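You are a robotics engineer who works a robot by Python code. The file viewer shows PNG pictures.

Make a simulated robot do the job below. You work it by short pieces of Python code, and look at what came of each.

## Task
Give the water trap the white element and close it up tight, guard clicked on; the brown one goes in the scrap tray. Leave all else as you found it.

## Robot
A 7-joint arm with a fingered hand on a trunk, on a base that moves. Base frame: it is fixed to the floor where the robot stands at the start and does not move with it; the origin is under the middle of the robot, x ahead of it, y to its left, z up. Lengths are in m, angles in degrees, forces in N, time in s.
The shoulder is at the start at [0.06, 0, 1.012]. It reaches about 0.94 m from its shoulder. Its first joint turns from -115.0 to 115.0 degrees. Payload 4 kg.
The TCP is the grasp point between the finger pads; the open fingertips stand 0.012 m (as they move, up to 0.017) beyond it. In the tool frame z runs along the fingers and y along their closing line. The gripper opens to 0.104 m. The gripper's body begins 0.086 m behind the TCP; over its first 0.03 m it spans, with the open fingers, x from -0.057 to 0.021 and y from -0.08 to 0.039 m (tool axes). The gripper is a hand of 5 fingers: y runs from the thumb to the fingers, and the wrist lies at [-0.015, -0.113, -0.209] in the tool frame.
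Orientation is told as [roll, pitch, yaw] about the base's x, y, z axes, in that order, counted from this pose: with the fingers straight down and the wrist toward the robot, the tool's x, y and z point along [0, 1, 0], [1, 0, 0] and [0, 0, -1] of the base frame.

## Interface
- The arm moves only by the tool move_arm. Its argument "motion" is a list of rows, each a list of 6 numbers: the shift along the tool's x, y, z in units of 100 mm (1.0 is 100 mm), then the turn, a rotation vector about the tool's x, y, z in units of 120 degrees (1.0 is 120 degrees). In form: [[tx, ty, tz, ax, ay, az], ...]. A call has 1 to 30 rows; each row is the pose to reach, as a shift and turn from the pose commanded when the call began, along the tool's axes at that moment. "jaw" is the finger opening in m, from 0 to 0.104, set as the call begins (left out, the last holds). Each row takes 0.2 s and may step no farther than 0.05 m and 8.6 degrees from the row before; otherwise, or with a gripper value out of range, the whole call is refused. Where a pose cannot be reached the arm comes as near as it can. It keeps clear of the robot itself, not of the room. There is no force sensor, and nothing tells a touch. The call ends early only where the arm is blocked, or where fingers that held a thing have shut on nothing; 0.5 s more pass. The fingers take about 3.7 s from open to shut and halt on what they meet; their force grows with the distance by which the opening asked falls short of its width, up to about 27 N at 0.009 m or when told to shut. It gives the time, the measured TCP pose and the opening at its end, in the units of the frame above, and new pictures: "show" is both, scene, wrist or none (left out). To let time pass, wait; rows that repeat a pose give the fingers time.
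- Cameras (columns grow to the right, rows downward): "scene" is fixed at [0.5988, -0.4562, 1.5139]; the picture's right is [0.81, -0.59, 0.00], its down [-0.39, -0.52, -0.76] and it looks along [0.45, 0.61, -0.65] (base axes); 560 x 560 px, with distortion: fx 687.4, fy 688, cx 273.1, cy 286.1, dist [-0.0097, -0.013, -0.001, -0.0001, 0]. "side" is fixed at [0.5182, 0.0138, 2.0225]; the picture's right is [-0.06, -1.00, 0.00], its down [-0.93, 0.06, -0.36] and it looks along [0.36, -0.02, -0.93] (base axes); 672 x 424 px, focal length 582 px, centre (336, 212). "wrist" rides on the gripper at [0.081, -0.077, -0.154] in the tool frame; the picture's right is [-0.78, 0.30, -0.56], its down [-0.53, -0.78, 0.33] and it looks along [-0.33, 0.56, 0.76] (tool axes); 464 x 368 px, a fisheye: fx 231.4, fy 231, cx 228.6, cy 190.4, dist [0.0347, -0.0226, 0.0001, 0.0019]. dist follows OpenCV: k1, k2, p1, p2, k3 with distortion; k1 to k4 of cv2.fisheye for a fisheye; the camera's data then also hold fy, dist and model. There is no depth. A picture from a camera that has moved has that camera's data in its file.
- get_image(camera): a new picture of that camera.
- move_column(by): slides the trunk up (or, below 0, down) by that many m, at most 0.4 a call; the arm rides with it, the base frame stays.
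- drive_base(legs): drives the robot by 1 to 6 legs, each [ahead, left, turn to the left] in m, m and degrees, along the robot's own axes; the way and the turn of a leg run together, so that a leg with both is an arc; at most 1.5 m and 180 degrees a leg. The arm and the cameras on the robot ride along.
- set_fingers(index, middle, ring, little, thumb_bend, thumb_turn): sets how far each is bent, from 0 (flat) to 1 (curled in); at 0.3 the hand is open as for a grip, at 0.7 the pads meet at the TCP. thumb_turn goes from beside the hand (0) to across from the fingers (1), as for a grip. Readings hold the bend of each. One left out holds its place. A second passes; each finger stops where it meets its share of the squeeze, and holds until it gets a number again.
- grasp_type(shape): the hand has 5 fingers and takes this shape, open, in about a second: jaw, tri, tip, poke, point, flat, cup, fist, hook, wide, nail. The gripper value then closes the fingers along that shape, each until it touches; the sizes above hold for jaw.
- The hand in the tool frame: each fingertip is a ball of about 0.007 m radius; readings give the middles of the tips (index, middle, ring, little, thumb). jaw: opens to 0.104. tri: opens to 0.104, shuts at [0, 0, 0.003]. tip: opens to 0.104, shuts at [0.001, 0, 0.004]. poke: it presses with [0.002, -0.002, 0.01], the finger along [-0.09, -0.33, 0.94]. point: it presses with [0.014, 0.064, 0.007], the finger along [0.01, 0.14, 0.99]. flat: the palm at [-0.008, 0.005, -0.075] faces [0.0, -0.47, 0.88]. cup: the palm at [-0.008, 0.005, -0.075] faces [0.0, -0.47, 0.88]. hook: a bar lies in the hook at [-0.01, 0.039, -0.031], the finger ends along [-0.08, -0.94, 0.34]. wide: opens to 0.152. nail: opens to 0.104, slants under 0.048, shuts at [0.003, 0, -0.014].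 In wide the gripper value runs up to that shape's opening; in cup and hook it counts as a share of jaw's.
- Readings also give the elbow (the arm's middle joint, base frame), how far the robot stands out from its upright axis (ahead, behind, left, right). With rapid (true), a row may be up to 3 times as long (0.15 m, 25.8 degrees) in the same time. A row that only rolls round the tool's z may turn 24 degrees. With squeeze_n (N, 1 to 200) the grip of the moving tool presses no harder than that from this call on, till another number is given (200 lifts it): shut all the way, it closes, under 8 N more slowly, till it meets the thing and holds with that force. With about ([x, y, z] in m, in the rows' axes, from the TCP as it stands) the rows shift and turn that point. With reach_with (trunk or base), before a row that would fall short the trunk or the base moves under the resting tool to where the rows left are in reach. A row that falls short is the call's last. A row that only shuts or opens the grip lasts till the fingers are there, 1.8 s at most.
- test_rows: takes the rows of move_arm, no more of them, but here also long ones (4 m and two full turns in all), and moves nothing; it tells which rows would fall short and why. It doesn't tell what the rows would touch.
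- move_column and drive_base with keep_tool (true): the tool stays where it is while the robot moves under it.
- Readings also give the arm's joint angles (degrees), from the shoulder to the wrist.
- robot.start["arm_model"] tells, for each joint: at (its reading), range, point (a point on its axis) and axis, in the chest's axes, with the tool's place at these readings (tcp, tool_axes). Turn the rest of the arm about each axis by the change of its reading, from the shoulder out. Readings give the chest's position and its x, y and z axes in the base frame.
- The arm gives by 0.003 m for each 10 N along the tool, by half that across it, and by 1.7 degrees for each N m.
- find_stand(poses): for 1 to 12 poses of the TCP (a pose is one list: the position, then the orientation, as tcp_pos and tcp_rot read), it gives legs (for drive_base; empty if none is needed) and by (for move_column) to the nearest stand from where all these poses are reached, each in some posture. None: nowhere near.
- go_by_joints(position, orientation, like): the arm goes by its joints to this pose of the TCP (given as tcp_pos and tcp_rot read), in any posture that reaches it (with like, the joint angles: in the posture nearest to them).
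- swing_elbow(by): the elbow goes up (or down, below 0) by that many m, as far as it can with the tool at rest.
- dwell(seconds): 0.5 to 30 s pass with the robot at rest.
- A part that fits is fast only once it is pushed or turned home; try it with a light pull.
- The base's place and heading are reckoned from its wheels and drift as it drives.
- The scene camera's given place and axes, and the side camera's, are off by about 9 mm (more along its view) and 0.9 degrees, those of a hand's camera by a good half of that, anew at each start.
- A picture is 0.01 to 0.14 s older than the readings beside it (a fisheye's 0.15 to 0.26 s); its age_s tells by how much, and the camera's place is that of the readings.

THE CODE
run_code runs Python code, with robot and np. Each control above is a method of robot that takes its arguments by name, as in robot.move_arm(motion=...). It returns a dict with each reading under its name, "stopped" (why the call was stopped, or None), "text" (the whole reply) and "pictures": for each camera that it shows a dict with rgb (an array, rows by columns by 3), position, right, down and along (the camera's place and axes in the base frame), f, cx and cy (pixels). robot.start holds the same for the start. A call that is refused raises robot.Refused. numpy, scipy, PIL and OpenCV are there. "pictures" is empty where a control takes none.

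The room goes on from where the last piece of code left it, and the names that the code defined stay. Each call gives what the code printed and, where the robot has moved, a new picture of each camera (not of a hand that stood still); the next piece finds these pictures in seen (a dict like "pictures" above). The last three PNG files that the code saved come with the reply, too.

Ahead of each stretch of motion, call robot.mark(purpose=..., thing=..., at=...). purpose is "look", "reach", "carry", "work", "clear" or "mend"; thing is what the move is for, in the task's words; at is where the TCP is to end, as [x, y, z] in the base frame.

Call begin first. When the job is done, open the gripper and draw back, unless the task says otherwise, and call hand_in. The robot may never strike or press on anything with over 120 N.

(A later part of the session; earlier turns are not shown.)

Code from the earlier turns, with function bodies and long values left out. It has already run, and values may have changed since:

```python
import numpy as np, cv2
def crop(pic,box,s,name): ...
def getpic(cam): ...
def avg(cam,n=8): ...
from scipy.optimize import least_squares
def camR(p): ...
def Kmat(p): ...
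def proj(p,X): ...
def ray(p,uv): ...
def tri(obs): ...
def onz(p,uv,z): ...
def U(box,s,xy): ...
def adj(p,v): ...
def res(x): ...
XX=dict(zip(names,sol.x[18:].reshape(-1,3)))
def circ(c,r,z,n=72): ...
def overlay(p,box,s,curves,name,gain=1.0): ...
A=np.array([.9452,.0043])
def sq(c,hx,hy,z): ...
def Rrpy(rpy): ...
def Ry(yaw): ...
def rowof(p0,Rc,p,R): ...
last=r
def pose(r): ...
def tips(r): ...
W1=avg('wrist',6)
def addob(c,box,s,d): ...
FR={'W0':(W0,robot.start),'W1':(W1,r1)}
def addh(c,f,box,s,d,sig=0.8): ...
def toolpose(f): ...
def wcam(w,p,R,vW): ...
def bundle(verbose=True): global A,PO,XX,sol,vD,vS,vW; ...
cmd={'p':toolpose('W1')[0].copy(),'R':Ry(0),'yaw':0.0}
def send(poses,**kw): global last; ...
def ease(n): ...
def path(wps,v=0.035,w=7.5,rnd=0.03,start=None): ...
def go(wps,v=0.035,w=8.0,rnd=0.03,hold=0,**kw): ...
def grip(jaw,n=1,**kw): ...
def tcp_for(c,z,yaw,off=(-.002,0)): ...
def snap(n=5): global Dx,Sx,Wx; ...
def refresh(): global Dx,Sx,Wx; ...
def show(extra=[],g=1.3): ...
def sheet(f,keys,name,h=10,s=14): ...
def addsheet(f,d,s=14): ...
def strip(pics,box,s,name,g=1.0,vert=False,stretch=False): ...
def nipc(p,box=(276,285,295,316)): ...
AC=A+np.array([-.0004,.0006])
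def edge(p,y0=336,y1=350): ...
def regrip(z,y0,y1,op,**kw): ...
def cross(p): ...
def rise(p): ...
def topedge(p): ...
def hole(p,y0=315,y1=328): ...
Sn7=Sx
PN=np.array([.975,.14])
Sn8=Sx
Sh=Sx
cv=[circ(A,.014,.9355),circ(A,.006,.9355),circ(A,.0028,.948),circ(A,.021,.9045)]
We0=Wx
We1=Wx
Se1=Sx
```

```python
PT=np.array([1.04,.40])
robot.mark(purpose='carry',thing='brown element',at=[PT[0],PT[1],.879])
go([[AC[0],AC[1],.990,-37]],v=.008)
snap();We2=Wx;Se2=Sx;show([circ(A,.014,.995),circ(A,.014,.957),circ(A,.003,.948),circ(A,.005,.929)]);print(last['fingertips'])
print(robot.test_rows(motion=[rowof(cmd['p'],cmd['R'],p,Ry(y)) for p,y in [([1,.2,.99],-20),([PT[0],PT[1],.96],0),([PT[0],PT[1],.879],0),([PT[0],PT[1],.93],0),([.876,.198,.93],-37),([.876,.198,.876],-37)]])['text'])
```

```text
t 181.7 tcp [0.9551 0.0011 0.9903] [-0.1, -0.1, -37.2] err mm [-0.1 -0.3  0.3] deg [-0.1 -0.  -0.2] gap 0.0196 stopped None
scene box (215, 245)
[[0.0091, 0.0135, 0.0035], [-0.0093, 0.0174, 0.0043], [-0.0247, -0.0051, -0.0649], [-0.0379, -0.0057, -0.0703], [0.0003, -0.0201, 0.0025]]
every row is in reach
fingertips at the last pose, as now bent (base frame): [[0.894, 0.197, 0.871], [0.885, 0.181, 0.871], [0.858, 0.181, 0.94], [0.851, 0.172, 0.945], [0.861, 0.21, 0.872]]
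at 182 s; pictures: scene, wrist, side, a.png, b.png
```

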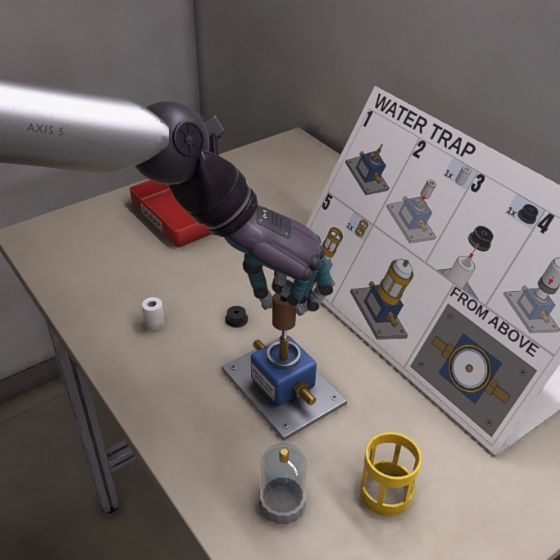

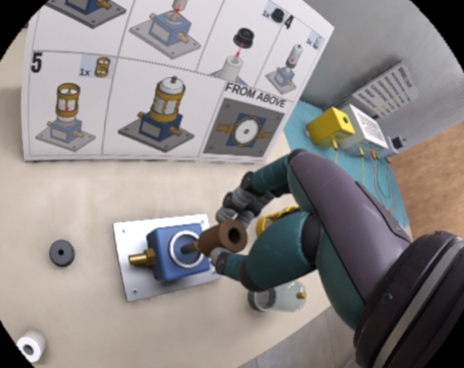

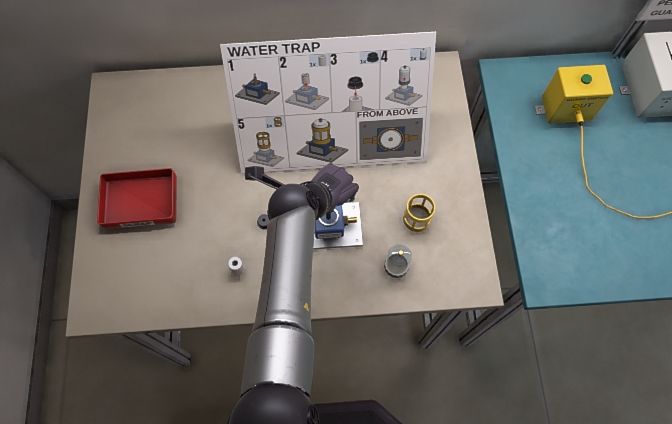

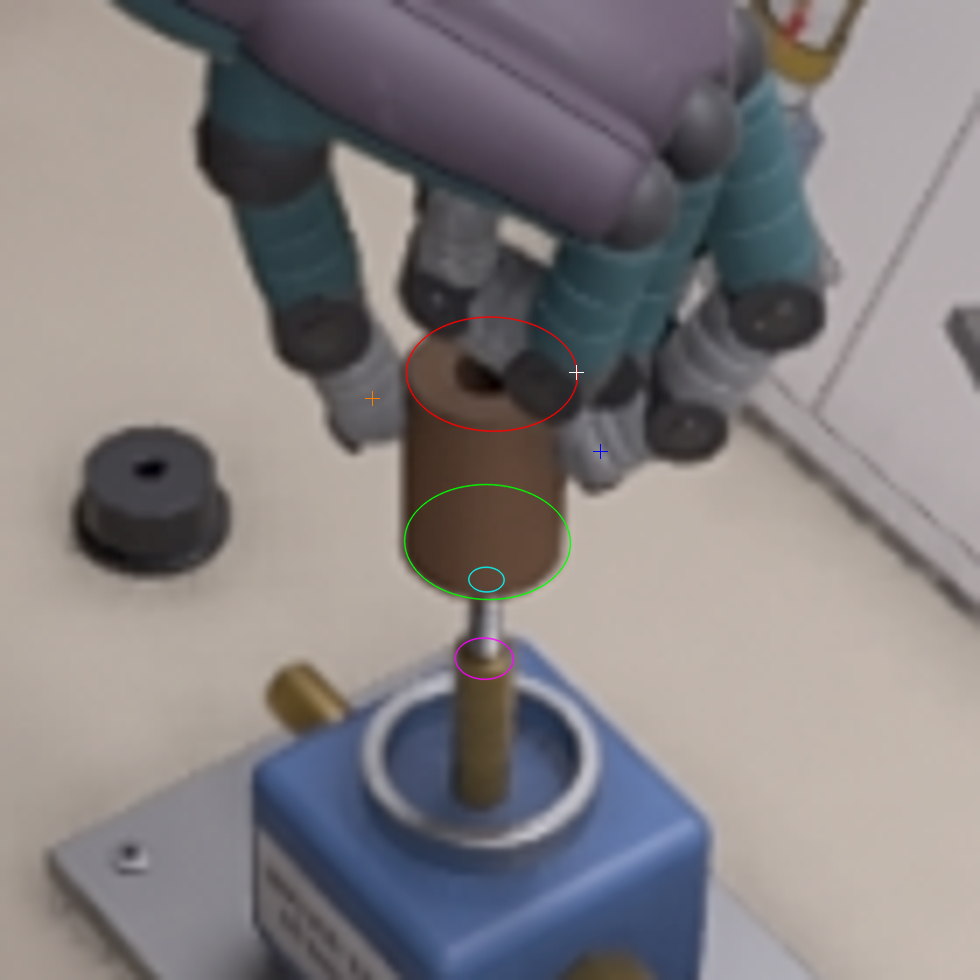

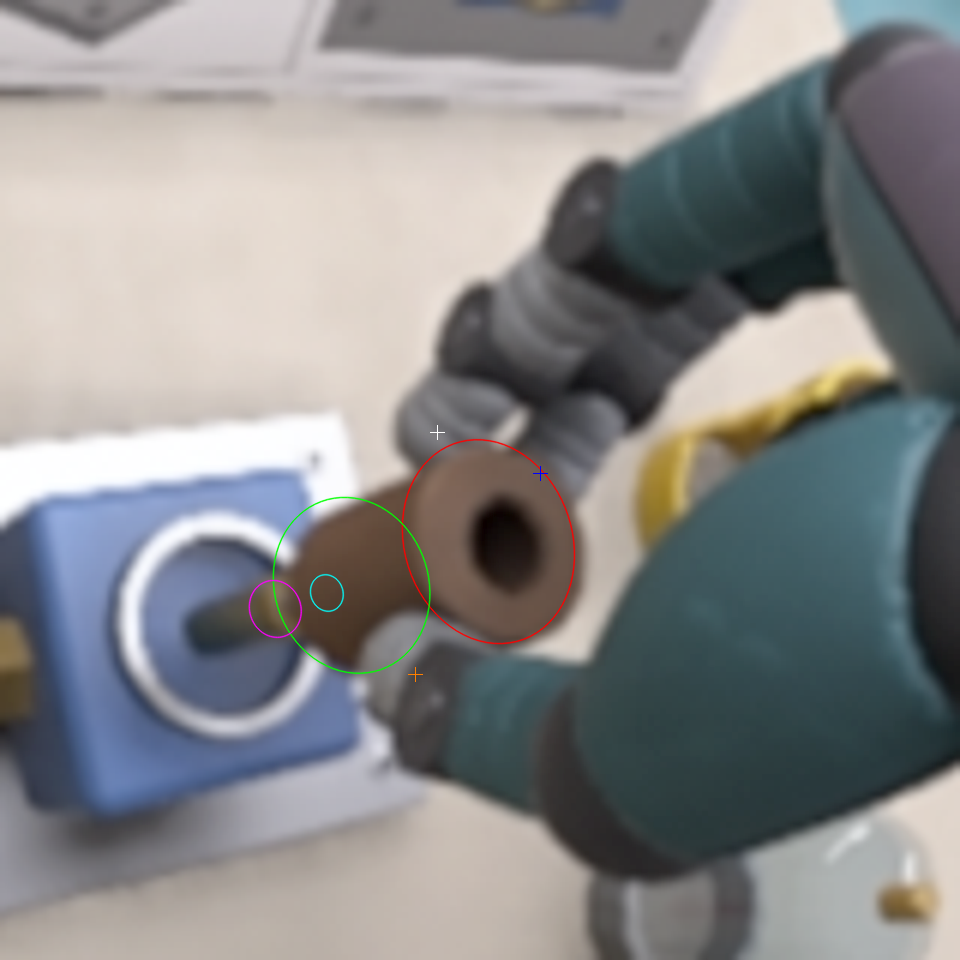

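```python
robot.mark(purpose='carry',thing='brown element',at=[PT[0],PT[1],.879])
go([[AC[0]+.01,AC[1]+.06,1.0,-33],[PT[0],PT[1],.965,0],[PT[0],PT[1],.886,0]],v=.035,rnd=.05)
go([[PT[0],PT[1],.8785,0]],v=.004)
snap();Sh=Sx
robot.mark(purpose='clear',thing='brown element',at=[PT[0],PT[1],.8785])
grip(.046)
FR['W8']=snap(8);Sbare=Sx;Dbare=Dx
strip([Sh,Sx],(140,160,230,250),7,'a.png',1.4)
Wp=XX['wtop']
W7=wcam(FR['W7'][0],*toolpose('W7'),vW)
overlay(W7,(40,230,115,305),12,[circ(Wp,.014,Wp[2]),circ(Wp,.006,Wp[2])],'b.png')
overlay(Sx,(255,315,315,380),14,[circ(A,.003,.948),circ(A,.005,.928)],'c.png',1.6)
```

```text
t 185.9 tcp [1.0396 0.3996 0.8859] [0.0, 0.1, 0.0] err mm [-0.4 -0.4 -0.1] deg [0.  0.1 0. ] gap 0.0185 stopped None
t 186.8 tcp [1.0421 0.4009 0.8776] [0.0, 0.1, 0.0] err mm [ 2.1  0.9 -0.9] deg [0.  0.1 0. ] gap 0.0185 stopped None
t 188.3 tcp [1.042  0.4008 0.8773] [0.0, 0.1, 0.0] err mm [ 2.   0.8 -1.2] deg [0.  0.1 0. ] gap 0.0453 stopped None
 tips [[0.009, 0.0301, 0.0043], [-0.0085, 0.0293, 0.0033], [-0.0248, -0.0067, -0.0552], [-0.0372, -0.0079, -0.0619], [-0.0006, -0.0308, 0.0031]] bend [0.52, 0.52, 0.96, 0.96, 0.53, 1.0]
at 188 s; pictures: scene, wrist, side, a.png, b.png, c.png
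```

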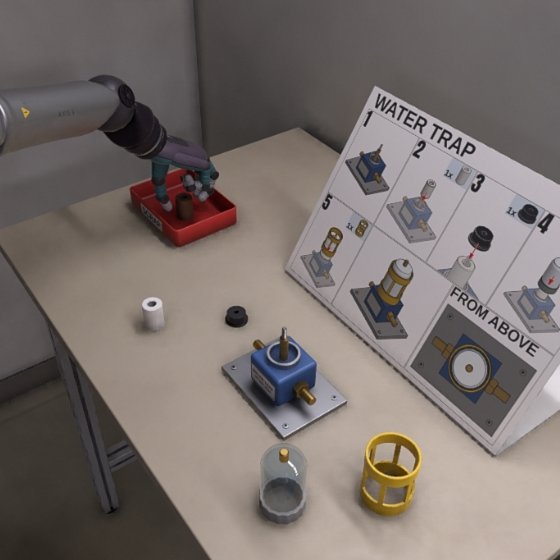

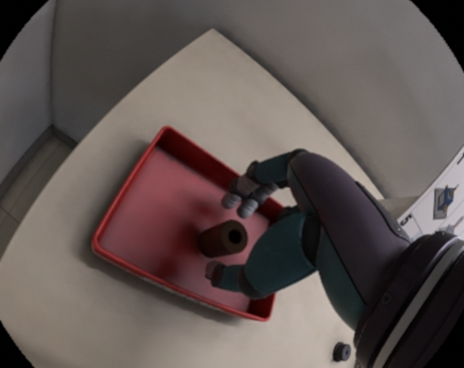

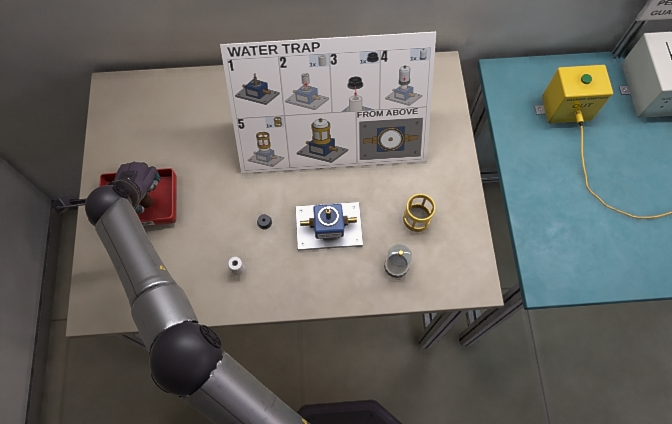

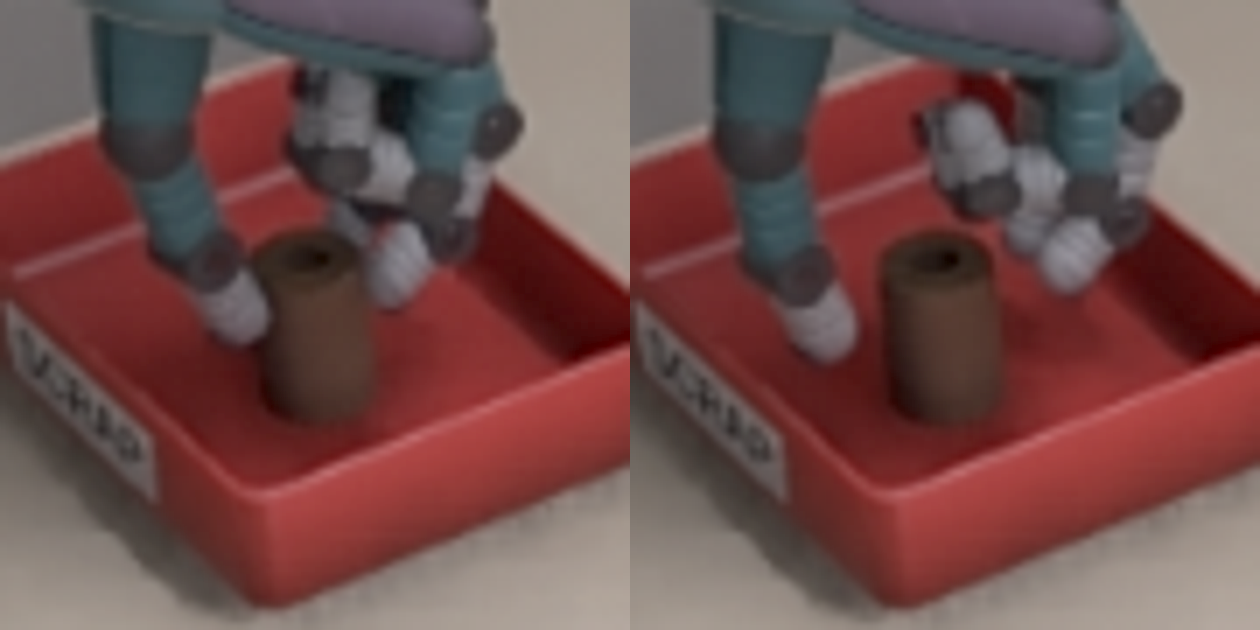

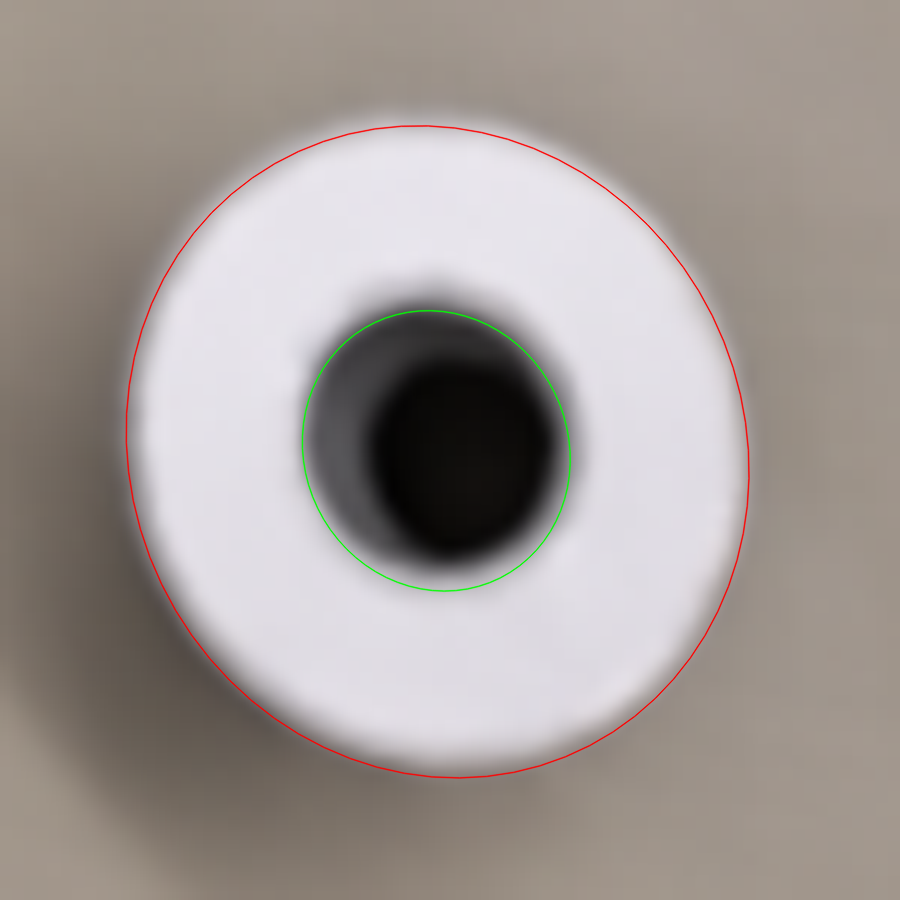

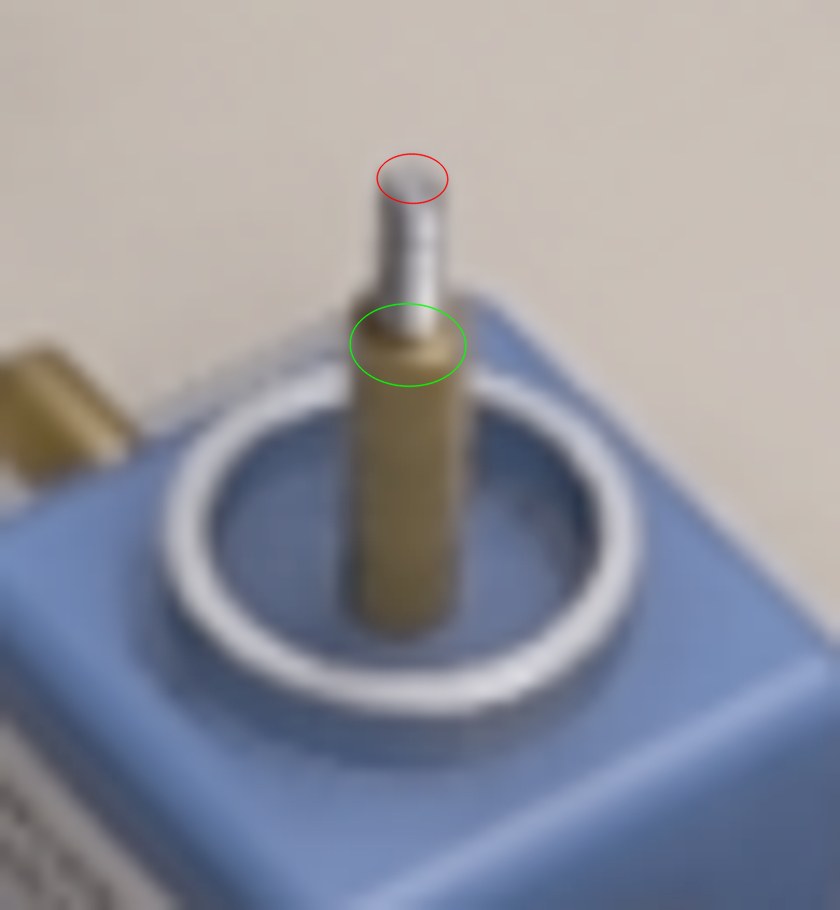

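```python
PW=np.array([.8762,.198])
robot.mark(purpose='reach',thing='white element',at=[PW[0],PW[1],.876])
go([[PT[0],PT[1],.935,-3],[PW[0],PW[1],.935,-35],[PW[0],PW[1],.876,-37]],v=.03,rnd=.03)
snap();show([circ(Wp,.014,.881)])
strip([We0,Wx],(185,195,265,285),8,'c.png',1.4)
```

```text
t 192.0 tcp [0.8778 0.1989 0.8757] [0.1, 0.1, -37.0] err mm [ 1.6  0.9 -0.3] deg [ 0.1  0.  -0. ] gap 0.0453 stopped None
scene box (83, 249)
at 192 s; pictures: scene, wrist, side, a.png, b.png, c.png
```

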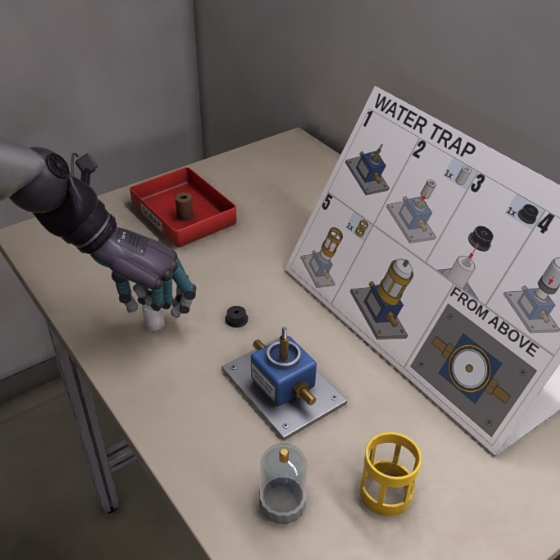

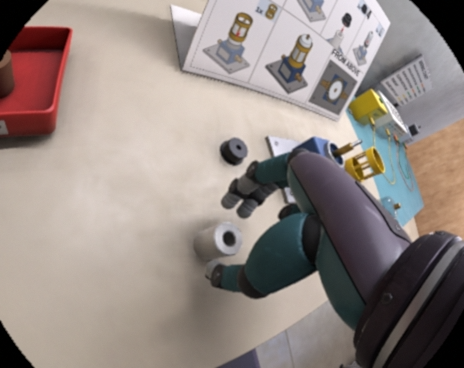

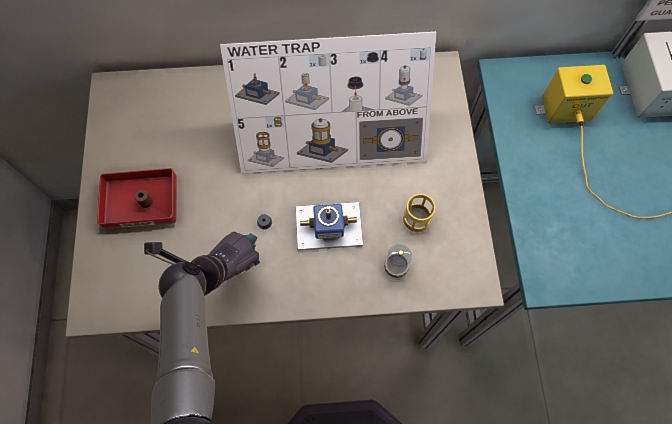

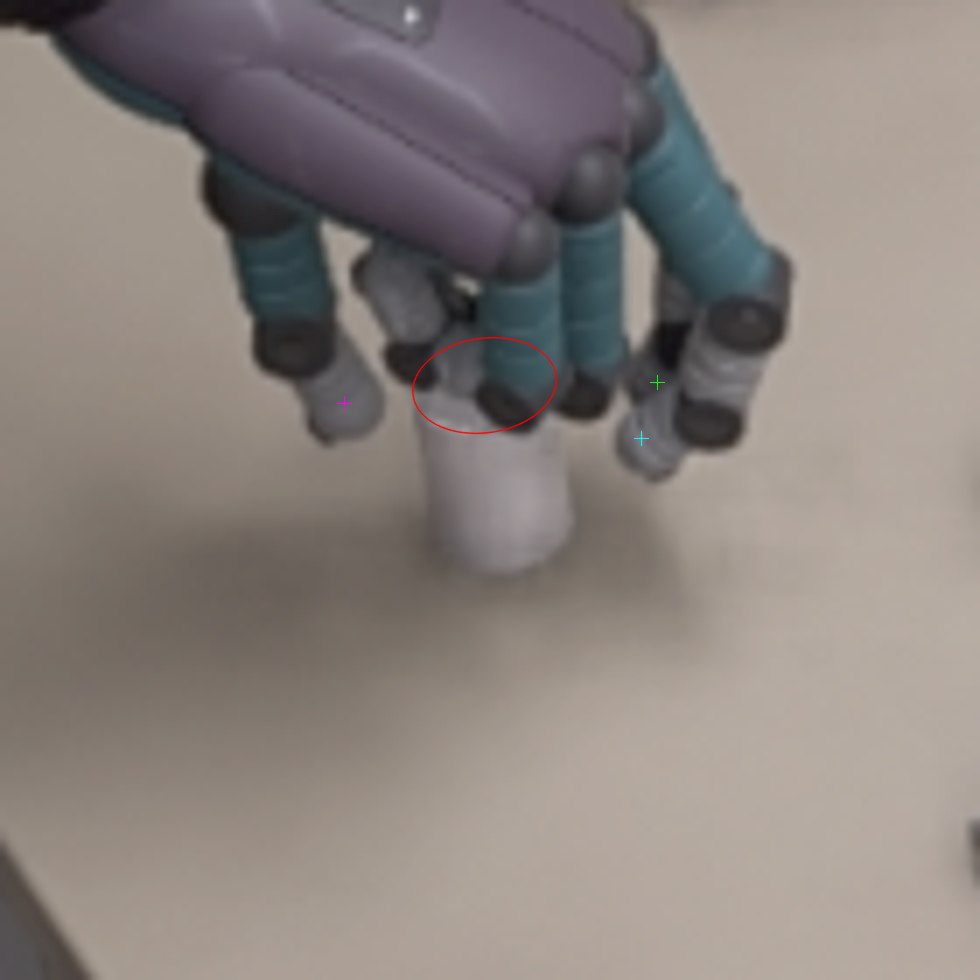

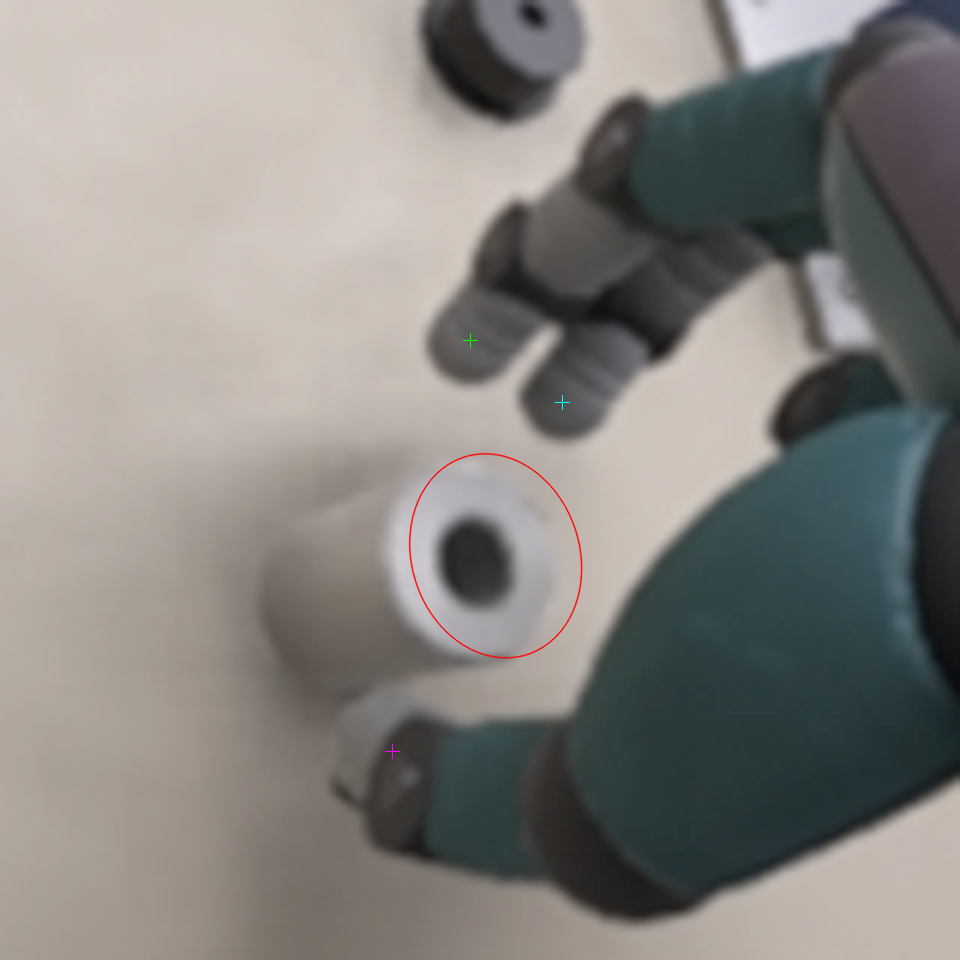

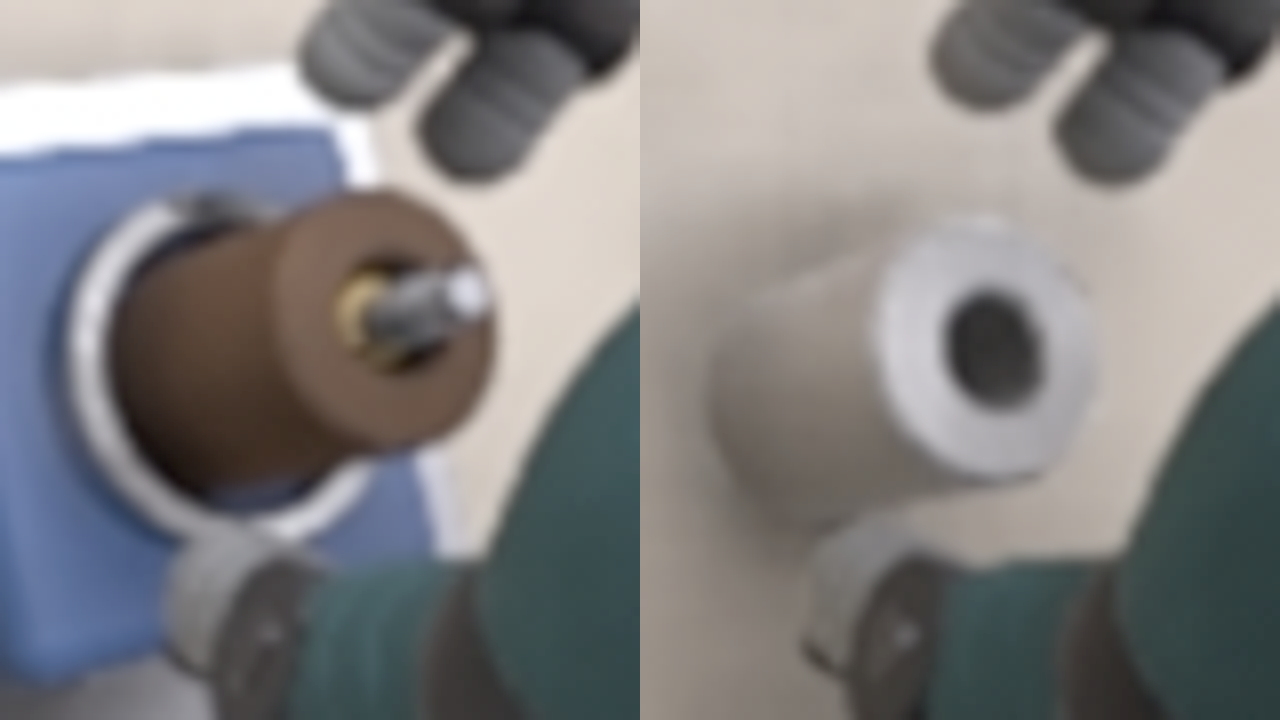

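```python
WT=wcam(W1,np.zeros(3),np.eye(3),vW)
uvw=U((185,195),8,(354,348));uvb=U((185,195),8,(385,320))
print('brown',onz(WT,uvb,-.005),'held',onz(WT,U((150,145),6,(503,543)),-.005))
for z in(-.006,-.005,-.004,-.003,-.002):
    t=onz(WT,uvw,z); print(t,(cmd['R']@t)[:2]@np.array([.92,-.39]))
```

```text
brown [-0.0011 -0.0004 -0.005 ] held [-0.0019 -0.0004 -0.005 ]
[ 0.0018 -0.0053 -0.006 ] -0.00469287197114718
[ 0.0012 -0.0048 -0.005 ] -0.004362448186561296
[ 0.0007 -0.0043 -0.004 ] -0.004032024401975412
[ 0.0001 -0.0039 -0.003 ] -0.0037016006173895078
[-0.0004 -0.0034 -0.002 ] -0.0033711768328036234
at 192 s; pictures: none, as the robot has not moved
```

```python
p=cmd['p']+cmd['R']@np.array([.001,-.003,.0015])
go([[p[0],p[1],p[2],-37]],v=.005,jaw=0.0,hold=7,squeeze_n=14);print(last['fingertips'])
snap();Ww1=Wx
robot.mark(purpose='carry',thing='white element',at=[A[0],A[1],.930])
go([[p[0],p[1],.93,-37],[p[0]+.02,p[1]-.05,1.005,-37],[AC[0],AC[1],1.005,-37],[AC[0],AC[1],.990,-37]],v=.028,rnd=.03)
snap(8);Ww2=Wx;Sw2=Sx;print(last['fingertips'])
strip([Se2,Sx],(255,280,315,365),10,'a.png',1.4)
strip([We2,Ww1,Wx],(175,205,255,275),6,'b.png',1.4)
```

```text
t 194.1 tcp [0.8753 0.2012 0.8724] [0.1, 0.1, -37.0] err mm [ 0.9  0.6 -2.1] deg [ 0.1  0.  -0. ] gap 0.0186 stopped None
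[[0.0088, 0.0125, 0.0037], [-0.009, 0.0171, 0.004], [-0.024, -0.0068, -0.0627], [-0.0361, -0.0072, -0.0683], [-0.0006, -0.0186, 0.0024]]
t 197.6 tcp [0.9565 0.0012 0.9896] [0.0, 0.2, -37.0] err mm [ 1.3 -0.2 -0.4] deg [ 0.1  0.2 -0. ] gap 0.0185 stopped None
[[0.008, 0.0119, 0.0035], [-0.009, 0.0171, 0.004], [-0.0254, -0.0045, -0.0662], [-0.0371, -0.0061, -0.0697], [-0.0006, -0.0186, 0.0024]]
at 198 s; pictures: scene, wrist, side, a.png, b.png
```

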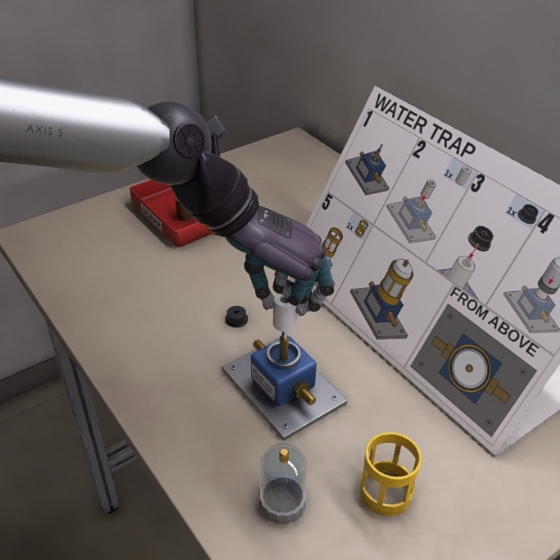

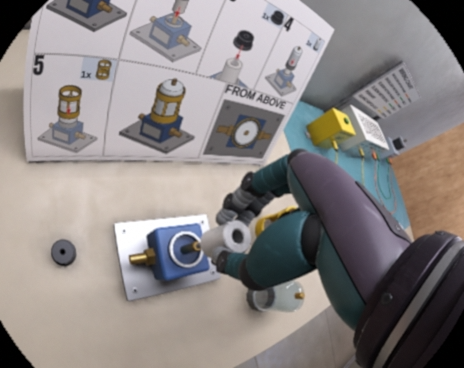

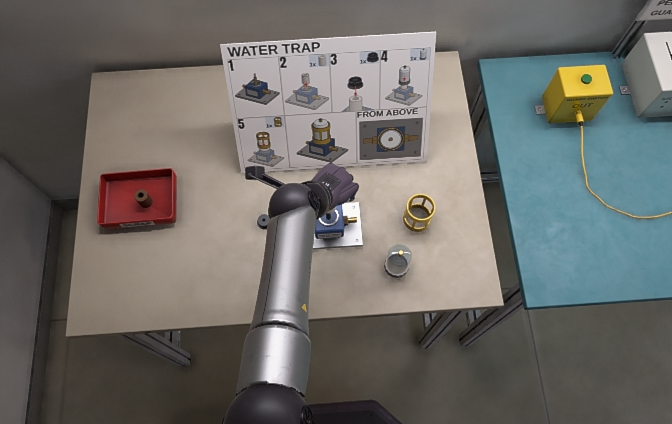

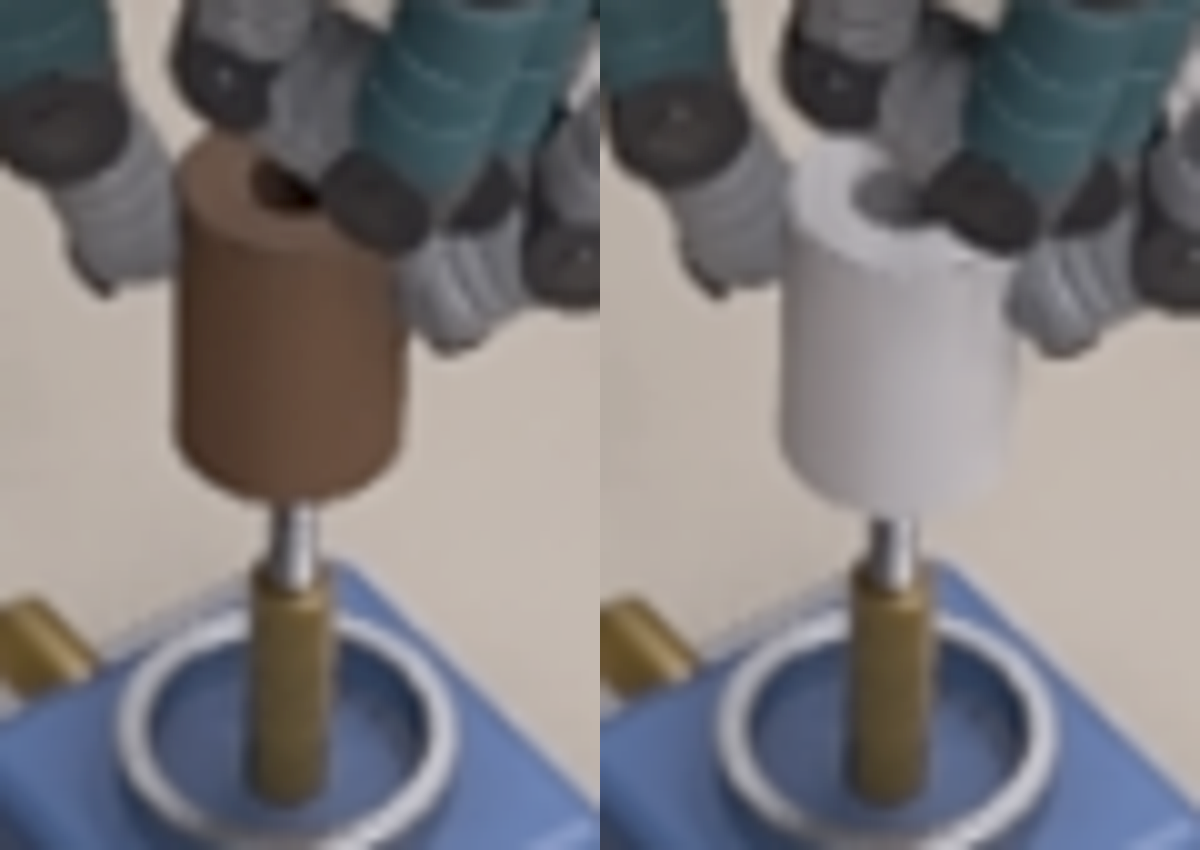

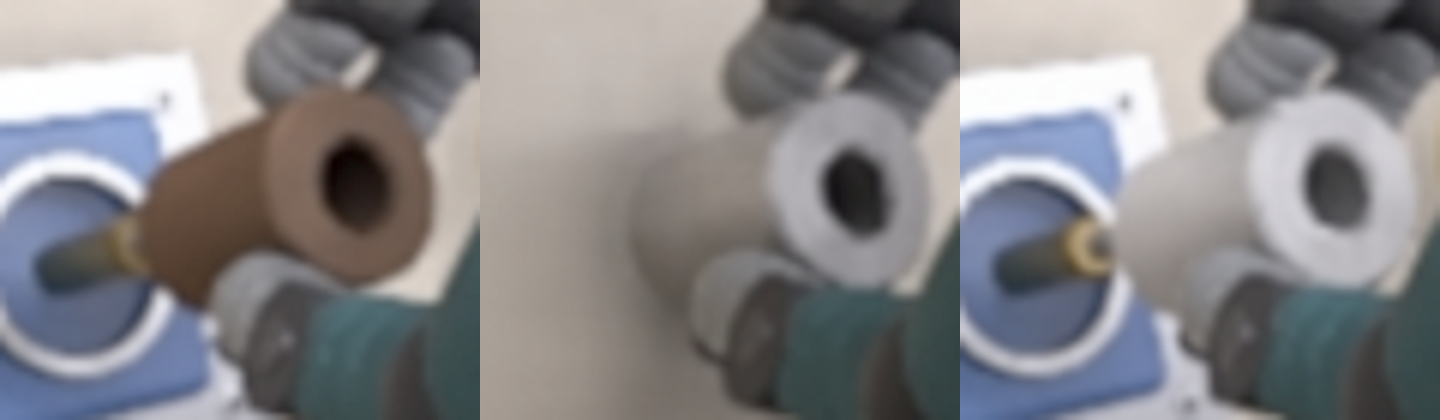

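```python
from scipy.ndimage import map_coordinates
def edgepts(p,pts3,half=3.0,minG=4,keep=None):
    """snap projected curve points to the strongest colour edge along the normal"""
    uv=proj(p,pts3); t=np.gradient(uv,axis=0); t/=np.linalg.norm(t,axis=1)[:,None]; n=np.c_[t[:,1],-t[:,0]]
    im=(p['rgb']/255.)**2.2*255; s=np.arange(-half,half+.01,.125); out=[]
    for i,(u,nn,tt) in enumerate(zip(uv,n,t)):
        if keep is not None and not keep(u): continue
        prof=0
        for o in(-.7,0,.7):
            q=u+s[:,None]*nn+o*tt; prof=prof+np.array([map_coordinates(im[...,c],[q[:,1],q[:,0]],order=1) for c in range(3)])/3
        from scipy.ndimage import gaussian_filter1d as gf
        g=np.linalg.norm(gf(prof,5,axis=1,order=1,mode='nearest'),axis=0)*8; k=g.argmax()
        if 2<k<len(s)-3 and g[k]>minG: out.append((i,u+s[k]*nn,nn))
    return out
def fixwrist(w,curves,keep=None,it=2):
    """shift the wrist camera so that known world curves fit"""
    w=dict(w);p0=w['position'].copy()
    for _ in range(it):
        E=[(c,edgepts(w,c,half=2.2,keep=keep)) for c in curves]
        def res(v):
            q=dict(w);q['position']=p0+v; r=list(v/.001)
            for c,e in E:
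                uv=proj(q,c); r+=[(uv[i]-u)@n/.6 for i,u,n in e]
            return r
        v=least_squares(res,w['position']-p0,x_scale=.001,loss='soft_l1').x; w['position']=p0+v
    print('wrist shift mm',(v*1000).round(2)); return w
def J(p,X): 
    X=np.array(X);return np.array([(proj(p,X+d*.001)-proj(p,X))[0] for d in np.eye(3)]).T
for z,dw,ds in((.995,(3.8,-.2),(.5,1.5)),(.957,(2.3,-1.1),(.7,1.3))):
    M=np.vstack([J(Wx,[*A,z]),J(Sx,[*A,z])]); d=np.linalg.lstsq(M,np.r_[dw,ds],rcond=None); print(z,d[0],d[1])
Wf=fixwrist(Wx,[circ(A,.021,.9045)],keep=lambda u:u[0]<197 or u[1]>256)
top=tri([(Wf,U((175,205),6,(377,186))),(Sx,U((255,280),10,(302,195)))]);print(top,top[0][:2]-A)
Wfb=fixwrist(We2,[circ(A,.021,.9045)],keep=lambda u:u[0]<197 or u[1]>256)
tb=tri([(Wfb,U((175,205),6,(353,183))),(Se2,U((255,280),10,(295,180)))]);print(tb,tb[0][:2]-A)
T0=top[0]
cv=[circ(T0,.0138,T0[2]),circ(T0,.0138,T0[2]-.038),circ(A,.021,.9045),circ(A,.005,.93),circ(T0,.006,T0[2])]
overlay(Wf,(165,205,260,275),12,cv,'a.png');overlay(Sx,(260,285,310,345),16,cv,'b.png')
```

```text
0.995 [-0.7755 -3.0406  0.663 ] [0.5035]
0.957 [ 0.163  -2.4123  0.04  ] [0.7025]
wrist shift mm [-0.42  1.77  3.46]
(array([ 0.9536, -0.0028,  0.9971]), [array([-0.2,  0.7]), array([ 0.5, -0.2])]) [-0.002  -0.0036]
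wrist shift mm [-0.07  1.64 -0.52]
(array([0.9549, 0.0013, 0.9954]), [array([ 0. , -0.1]), array([-0.1,  0. ])]) [-0.0008  0.0005]
at 198 s; pictures: a.png, b.png
```

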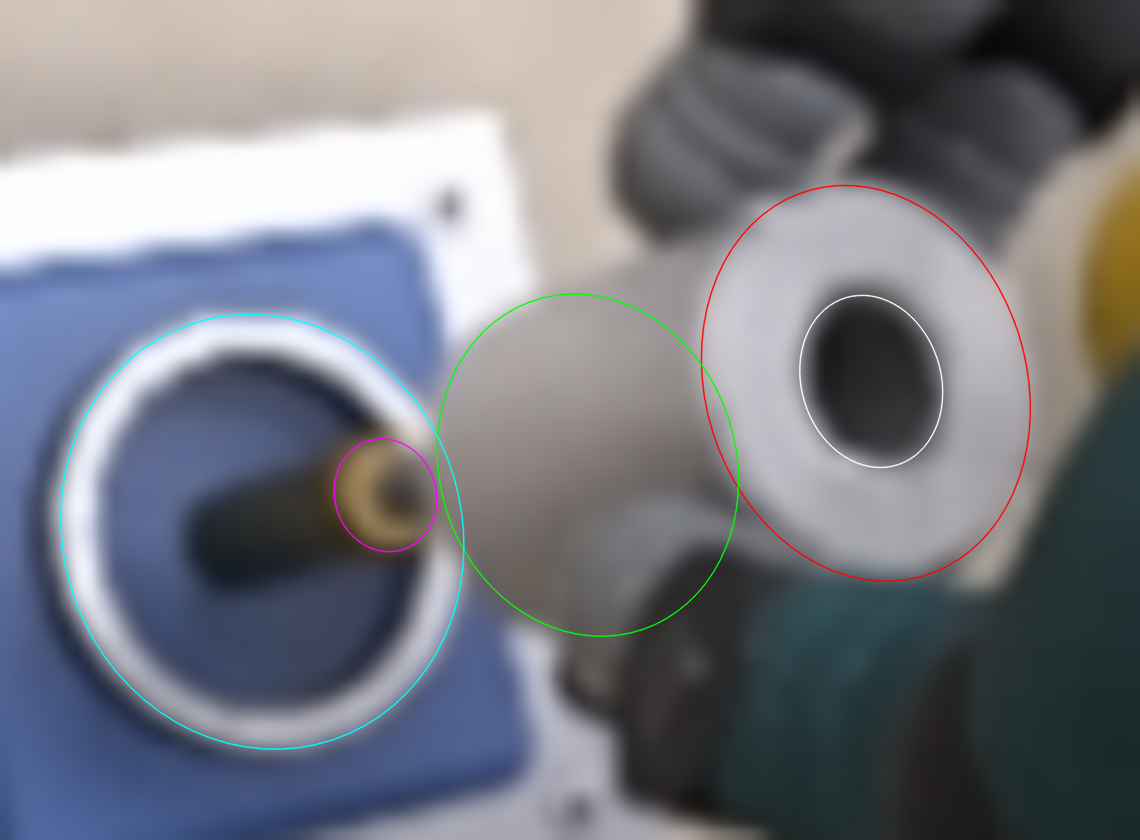

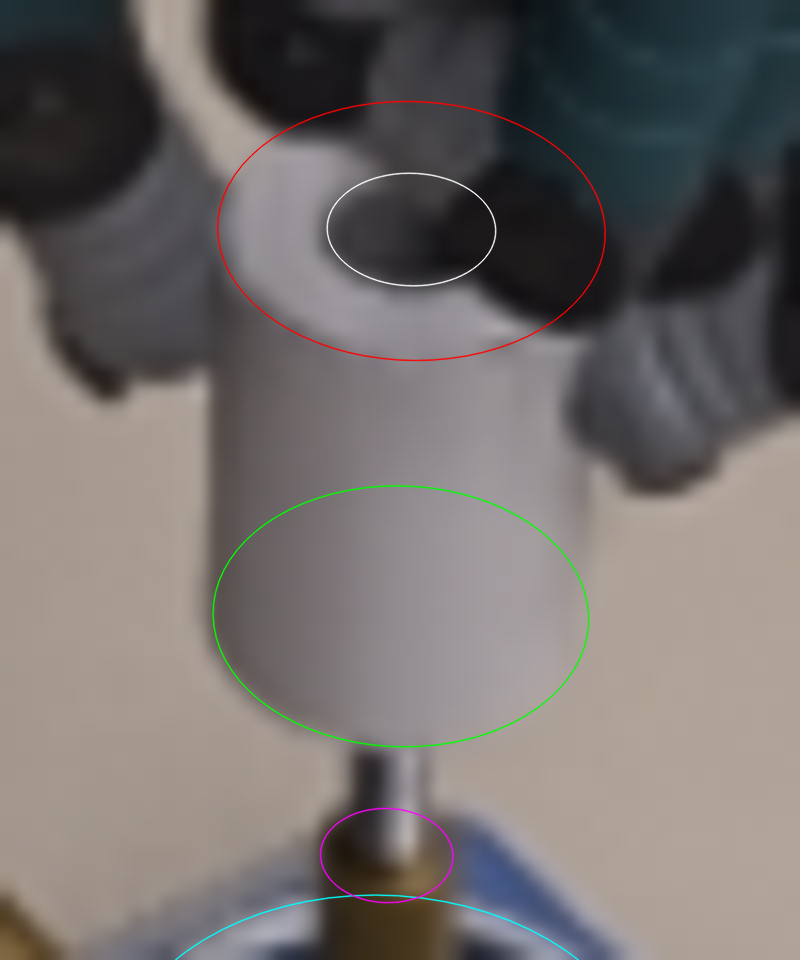

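```python
AE=AC+np.array([.0011,.0023])
go([[AE[0],AE[1],.984,-37],[AE[0],AE[1],.966,-37]],v=.006,rnd=.003)
snap(8);Ww3=Wx;Sw3=Sx
zt=.9715
cv=[circ(A,.0138,zt),circ(A,.0138,zt-.038),circ(A,.021,.9045),circ(A,.005,.897),circ(A,.006,zt)]+[XX[k][None] for k in ('scrFR','scrNR')]
overlay(Wx,(165,205,260,275),12,cv,'a.png');overlay(Sx,(258,300,310,368),15,cv[:5],'b.png')
```

```text
t 199.1 tcp [0.9567 0.004  0.9647] [0.0, 0.1, -37.0] err mm [ 0.4  0.3 -1.3] deg [ 0.1  0.1 -0. ] gap 0.0183 stopped None
at 199 s; pictures: scene, wrist, side, a.png, b.png
```

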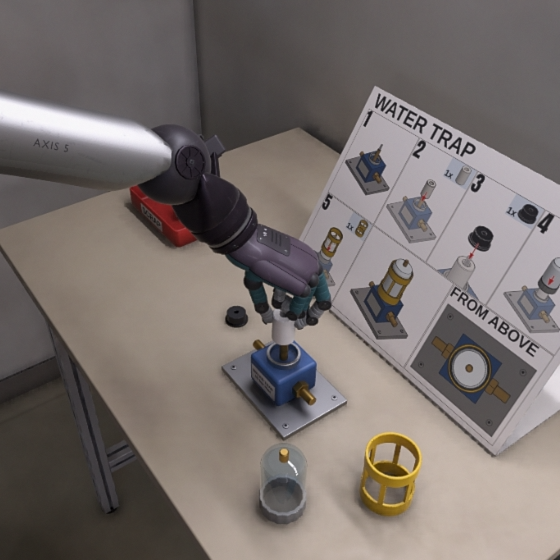

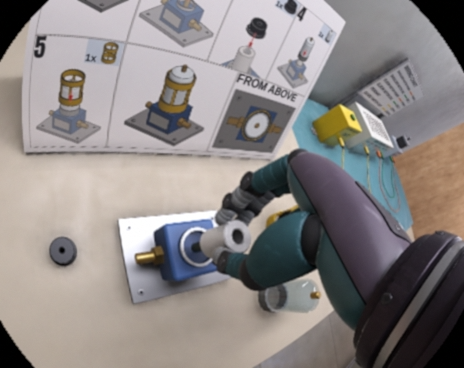

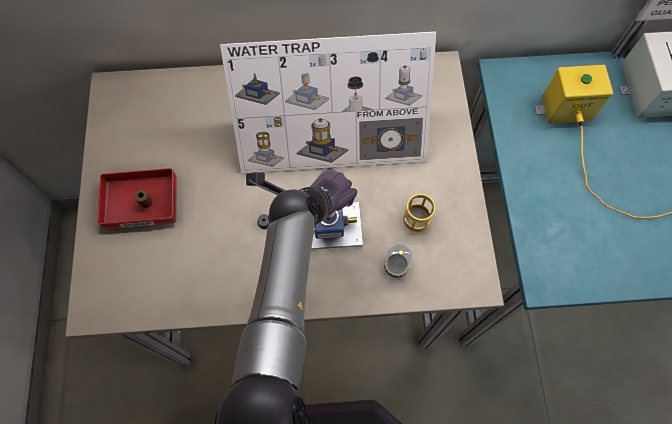

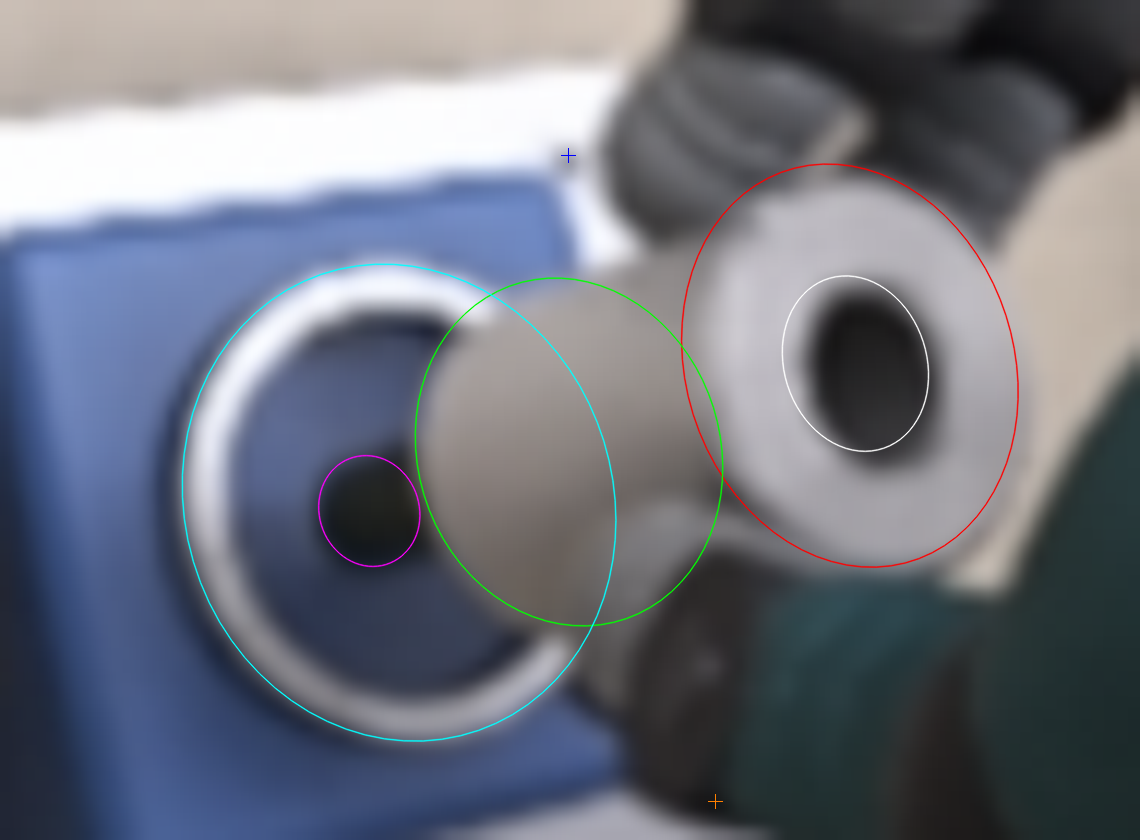

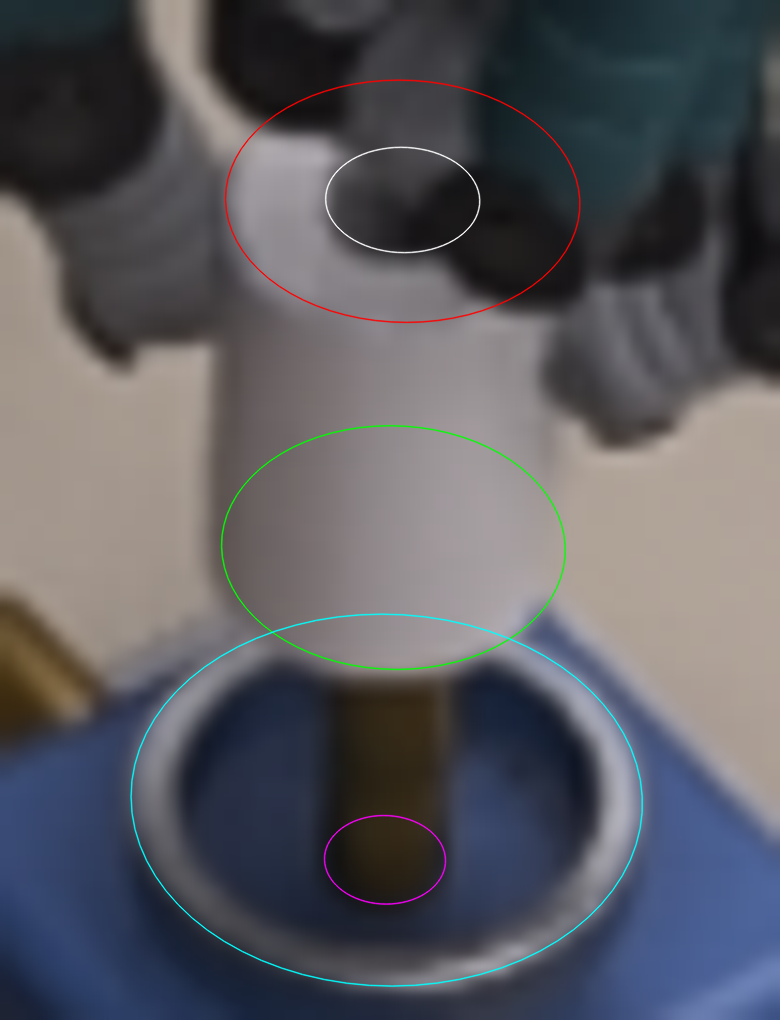

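```python
def solve(z,dw,ds):
    M=np.vstack([J(Wx,[*A,z]),J(Sx,[*A,z])]); d=np.linalg.lstsq(M,np.r_[dw,ds],rcond=None); print('offset mm',d[0].round(2),d[1]); return d[0]/1000
d=solve(.9335,(.8,.6),(-.8,.6)); solve(.9715,(1.2,1.0),(-.6,.5))
AE=AE-np.clip(d[:2],-.0015,.0015)
go([[AE[0],AE[1],.9655,-37],[AE[0],AE[1],.956,-37]],v=.003,rnd=.001)
if last['tcp_pos'][2]<.958:
    go([[AE[0],AE[1],.9305,-37]],v=.006)
print(last['fingertips'])
snap(8);Ww4=Wx;Sw4=Sx
strip([Se1,Sx],(255,310,315,380),10,'a.png',1.4)
strip([We1,Wx],(185,205,260,275),9,'b.png',1.4)
```

```text
offset mm [-0.97 -0.46  0.15] [0.2591]
offset mm [-1.1  -0.61  0.36] [0.0438]
t 200.3 tcp [0.9581 0.0042 0.9578] [0.1, 0.1, -37.0] err mm [0.8 0.1 1.8] deg [ 0.1  0.  -0. ] gap 0.0194 stopped None
t 201.8 tcp [0.9585 0.0044 0.9299] [0.0, 0.1, -37.0] err mm [ 1.2  0.3 -0.6] deg [ 0.1  0.1 -0. ] gap 0.0192 stopped None
[[0.0087, 0.0113, 0.0033], [-0.0088, 0.0171, 0.0036], [-0.0254, -0.0045, -0.0662], [-0.0371, -0.0061, -0.0697], [0.0, -0.0196, 0.0025]]
at 202 s; pictures: scene, wrist, side, a.png, b.png
```

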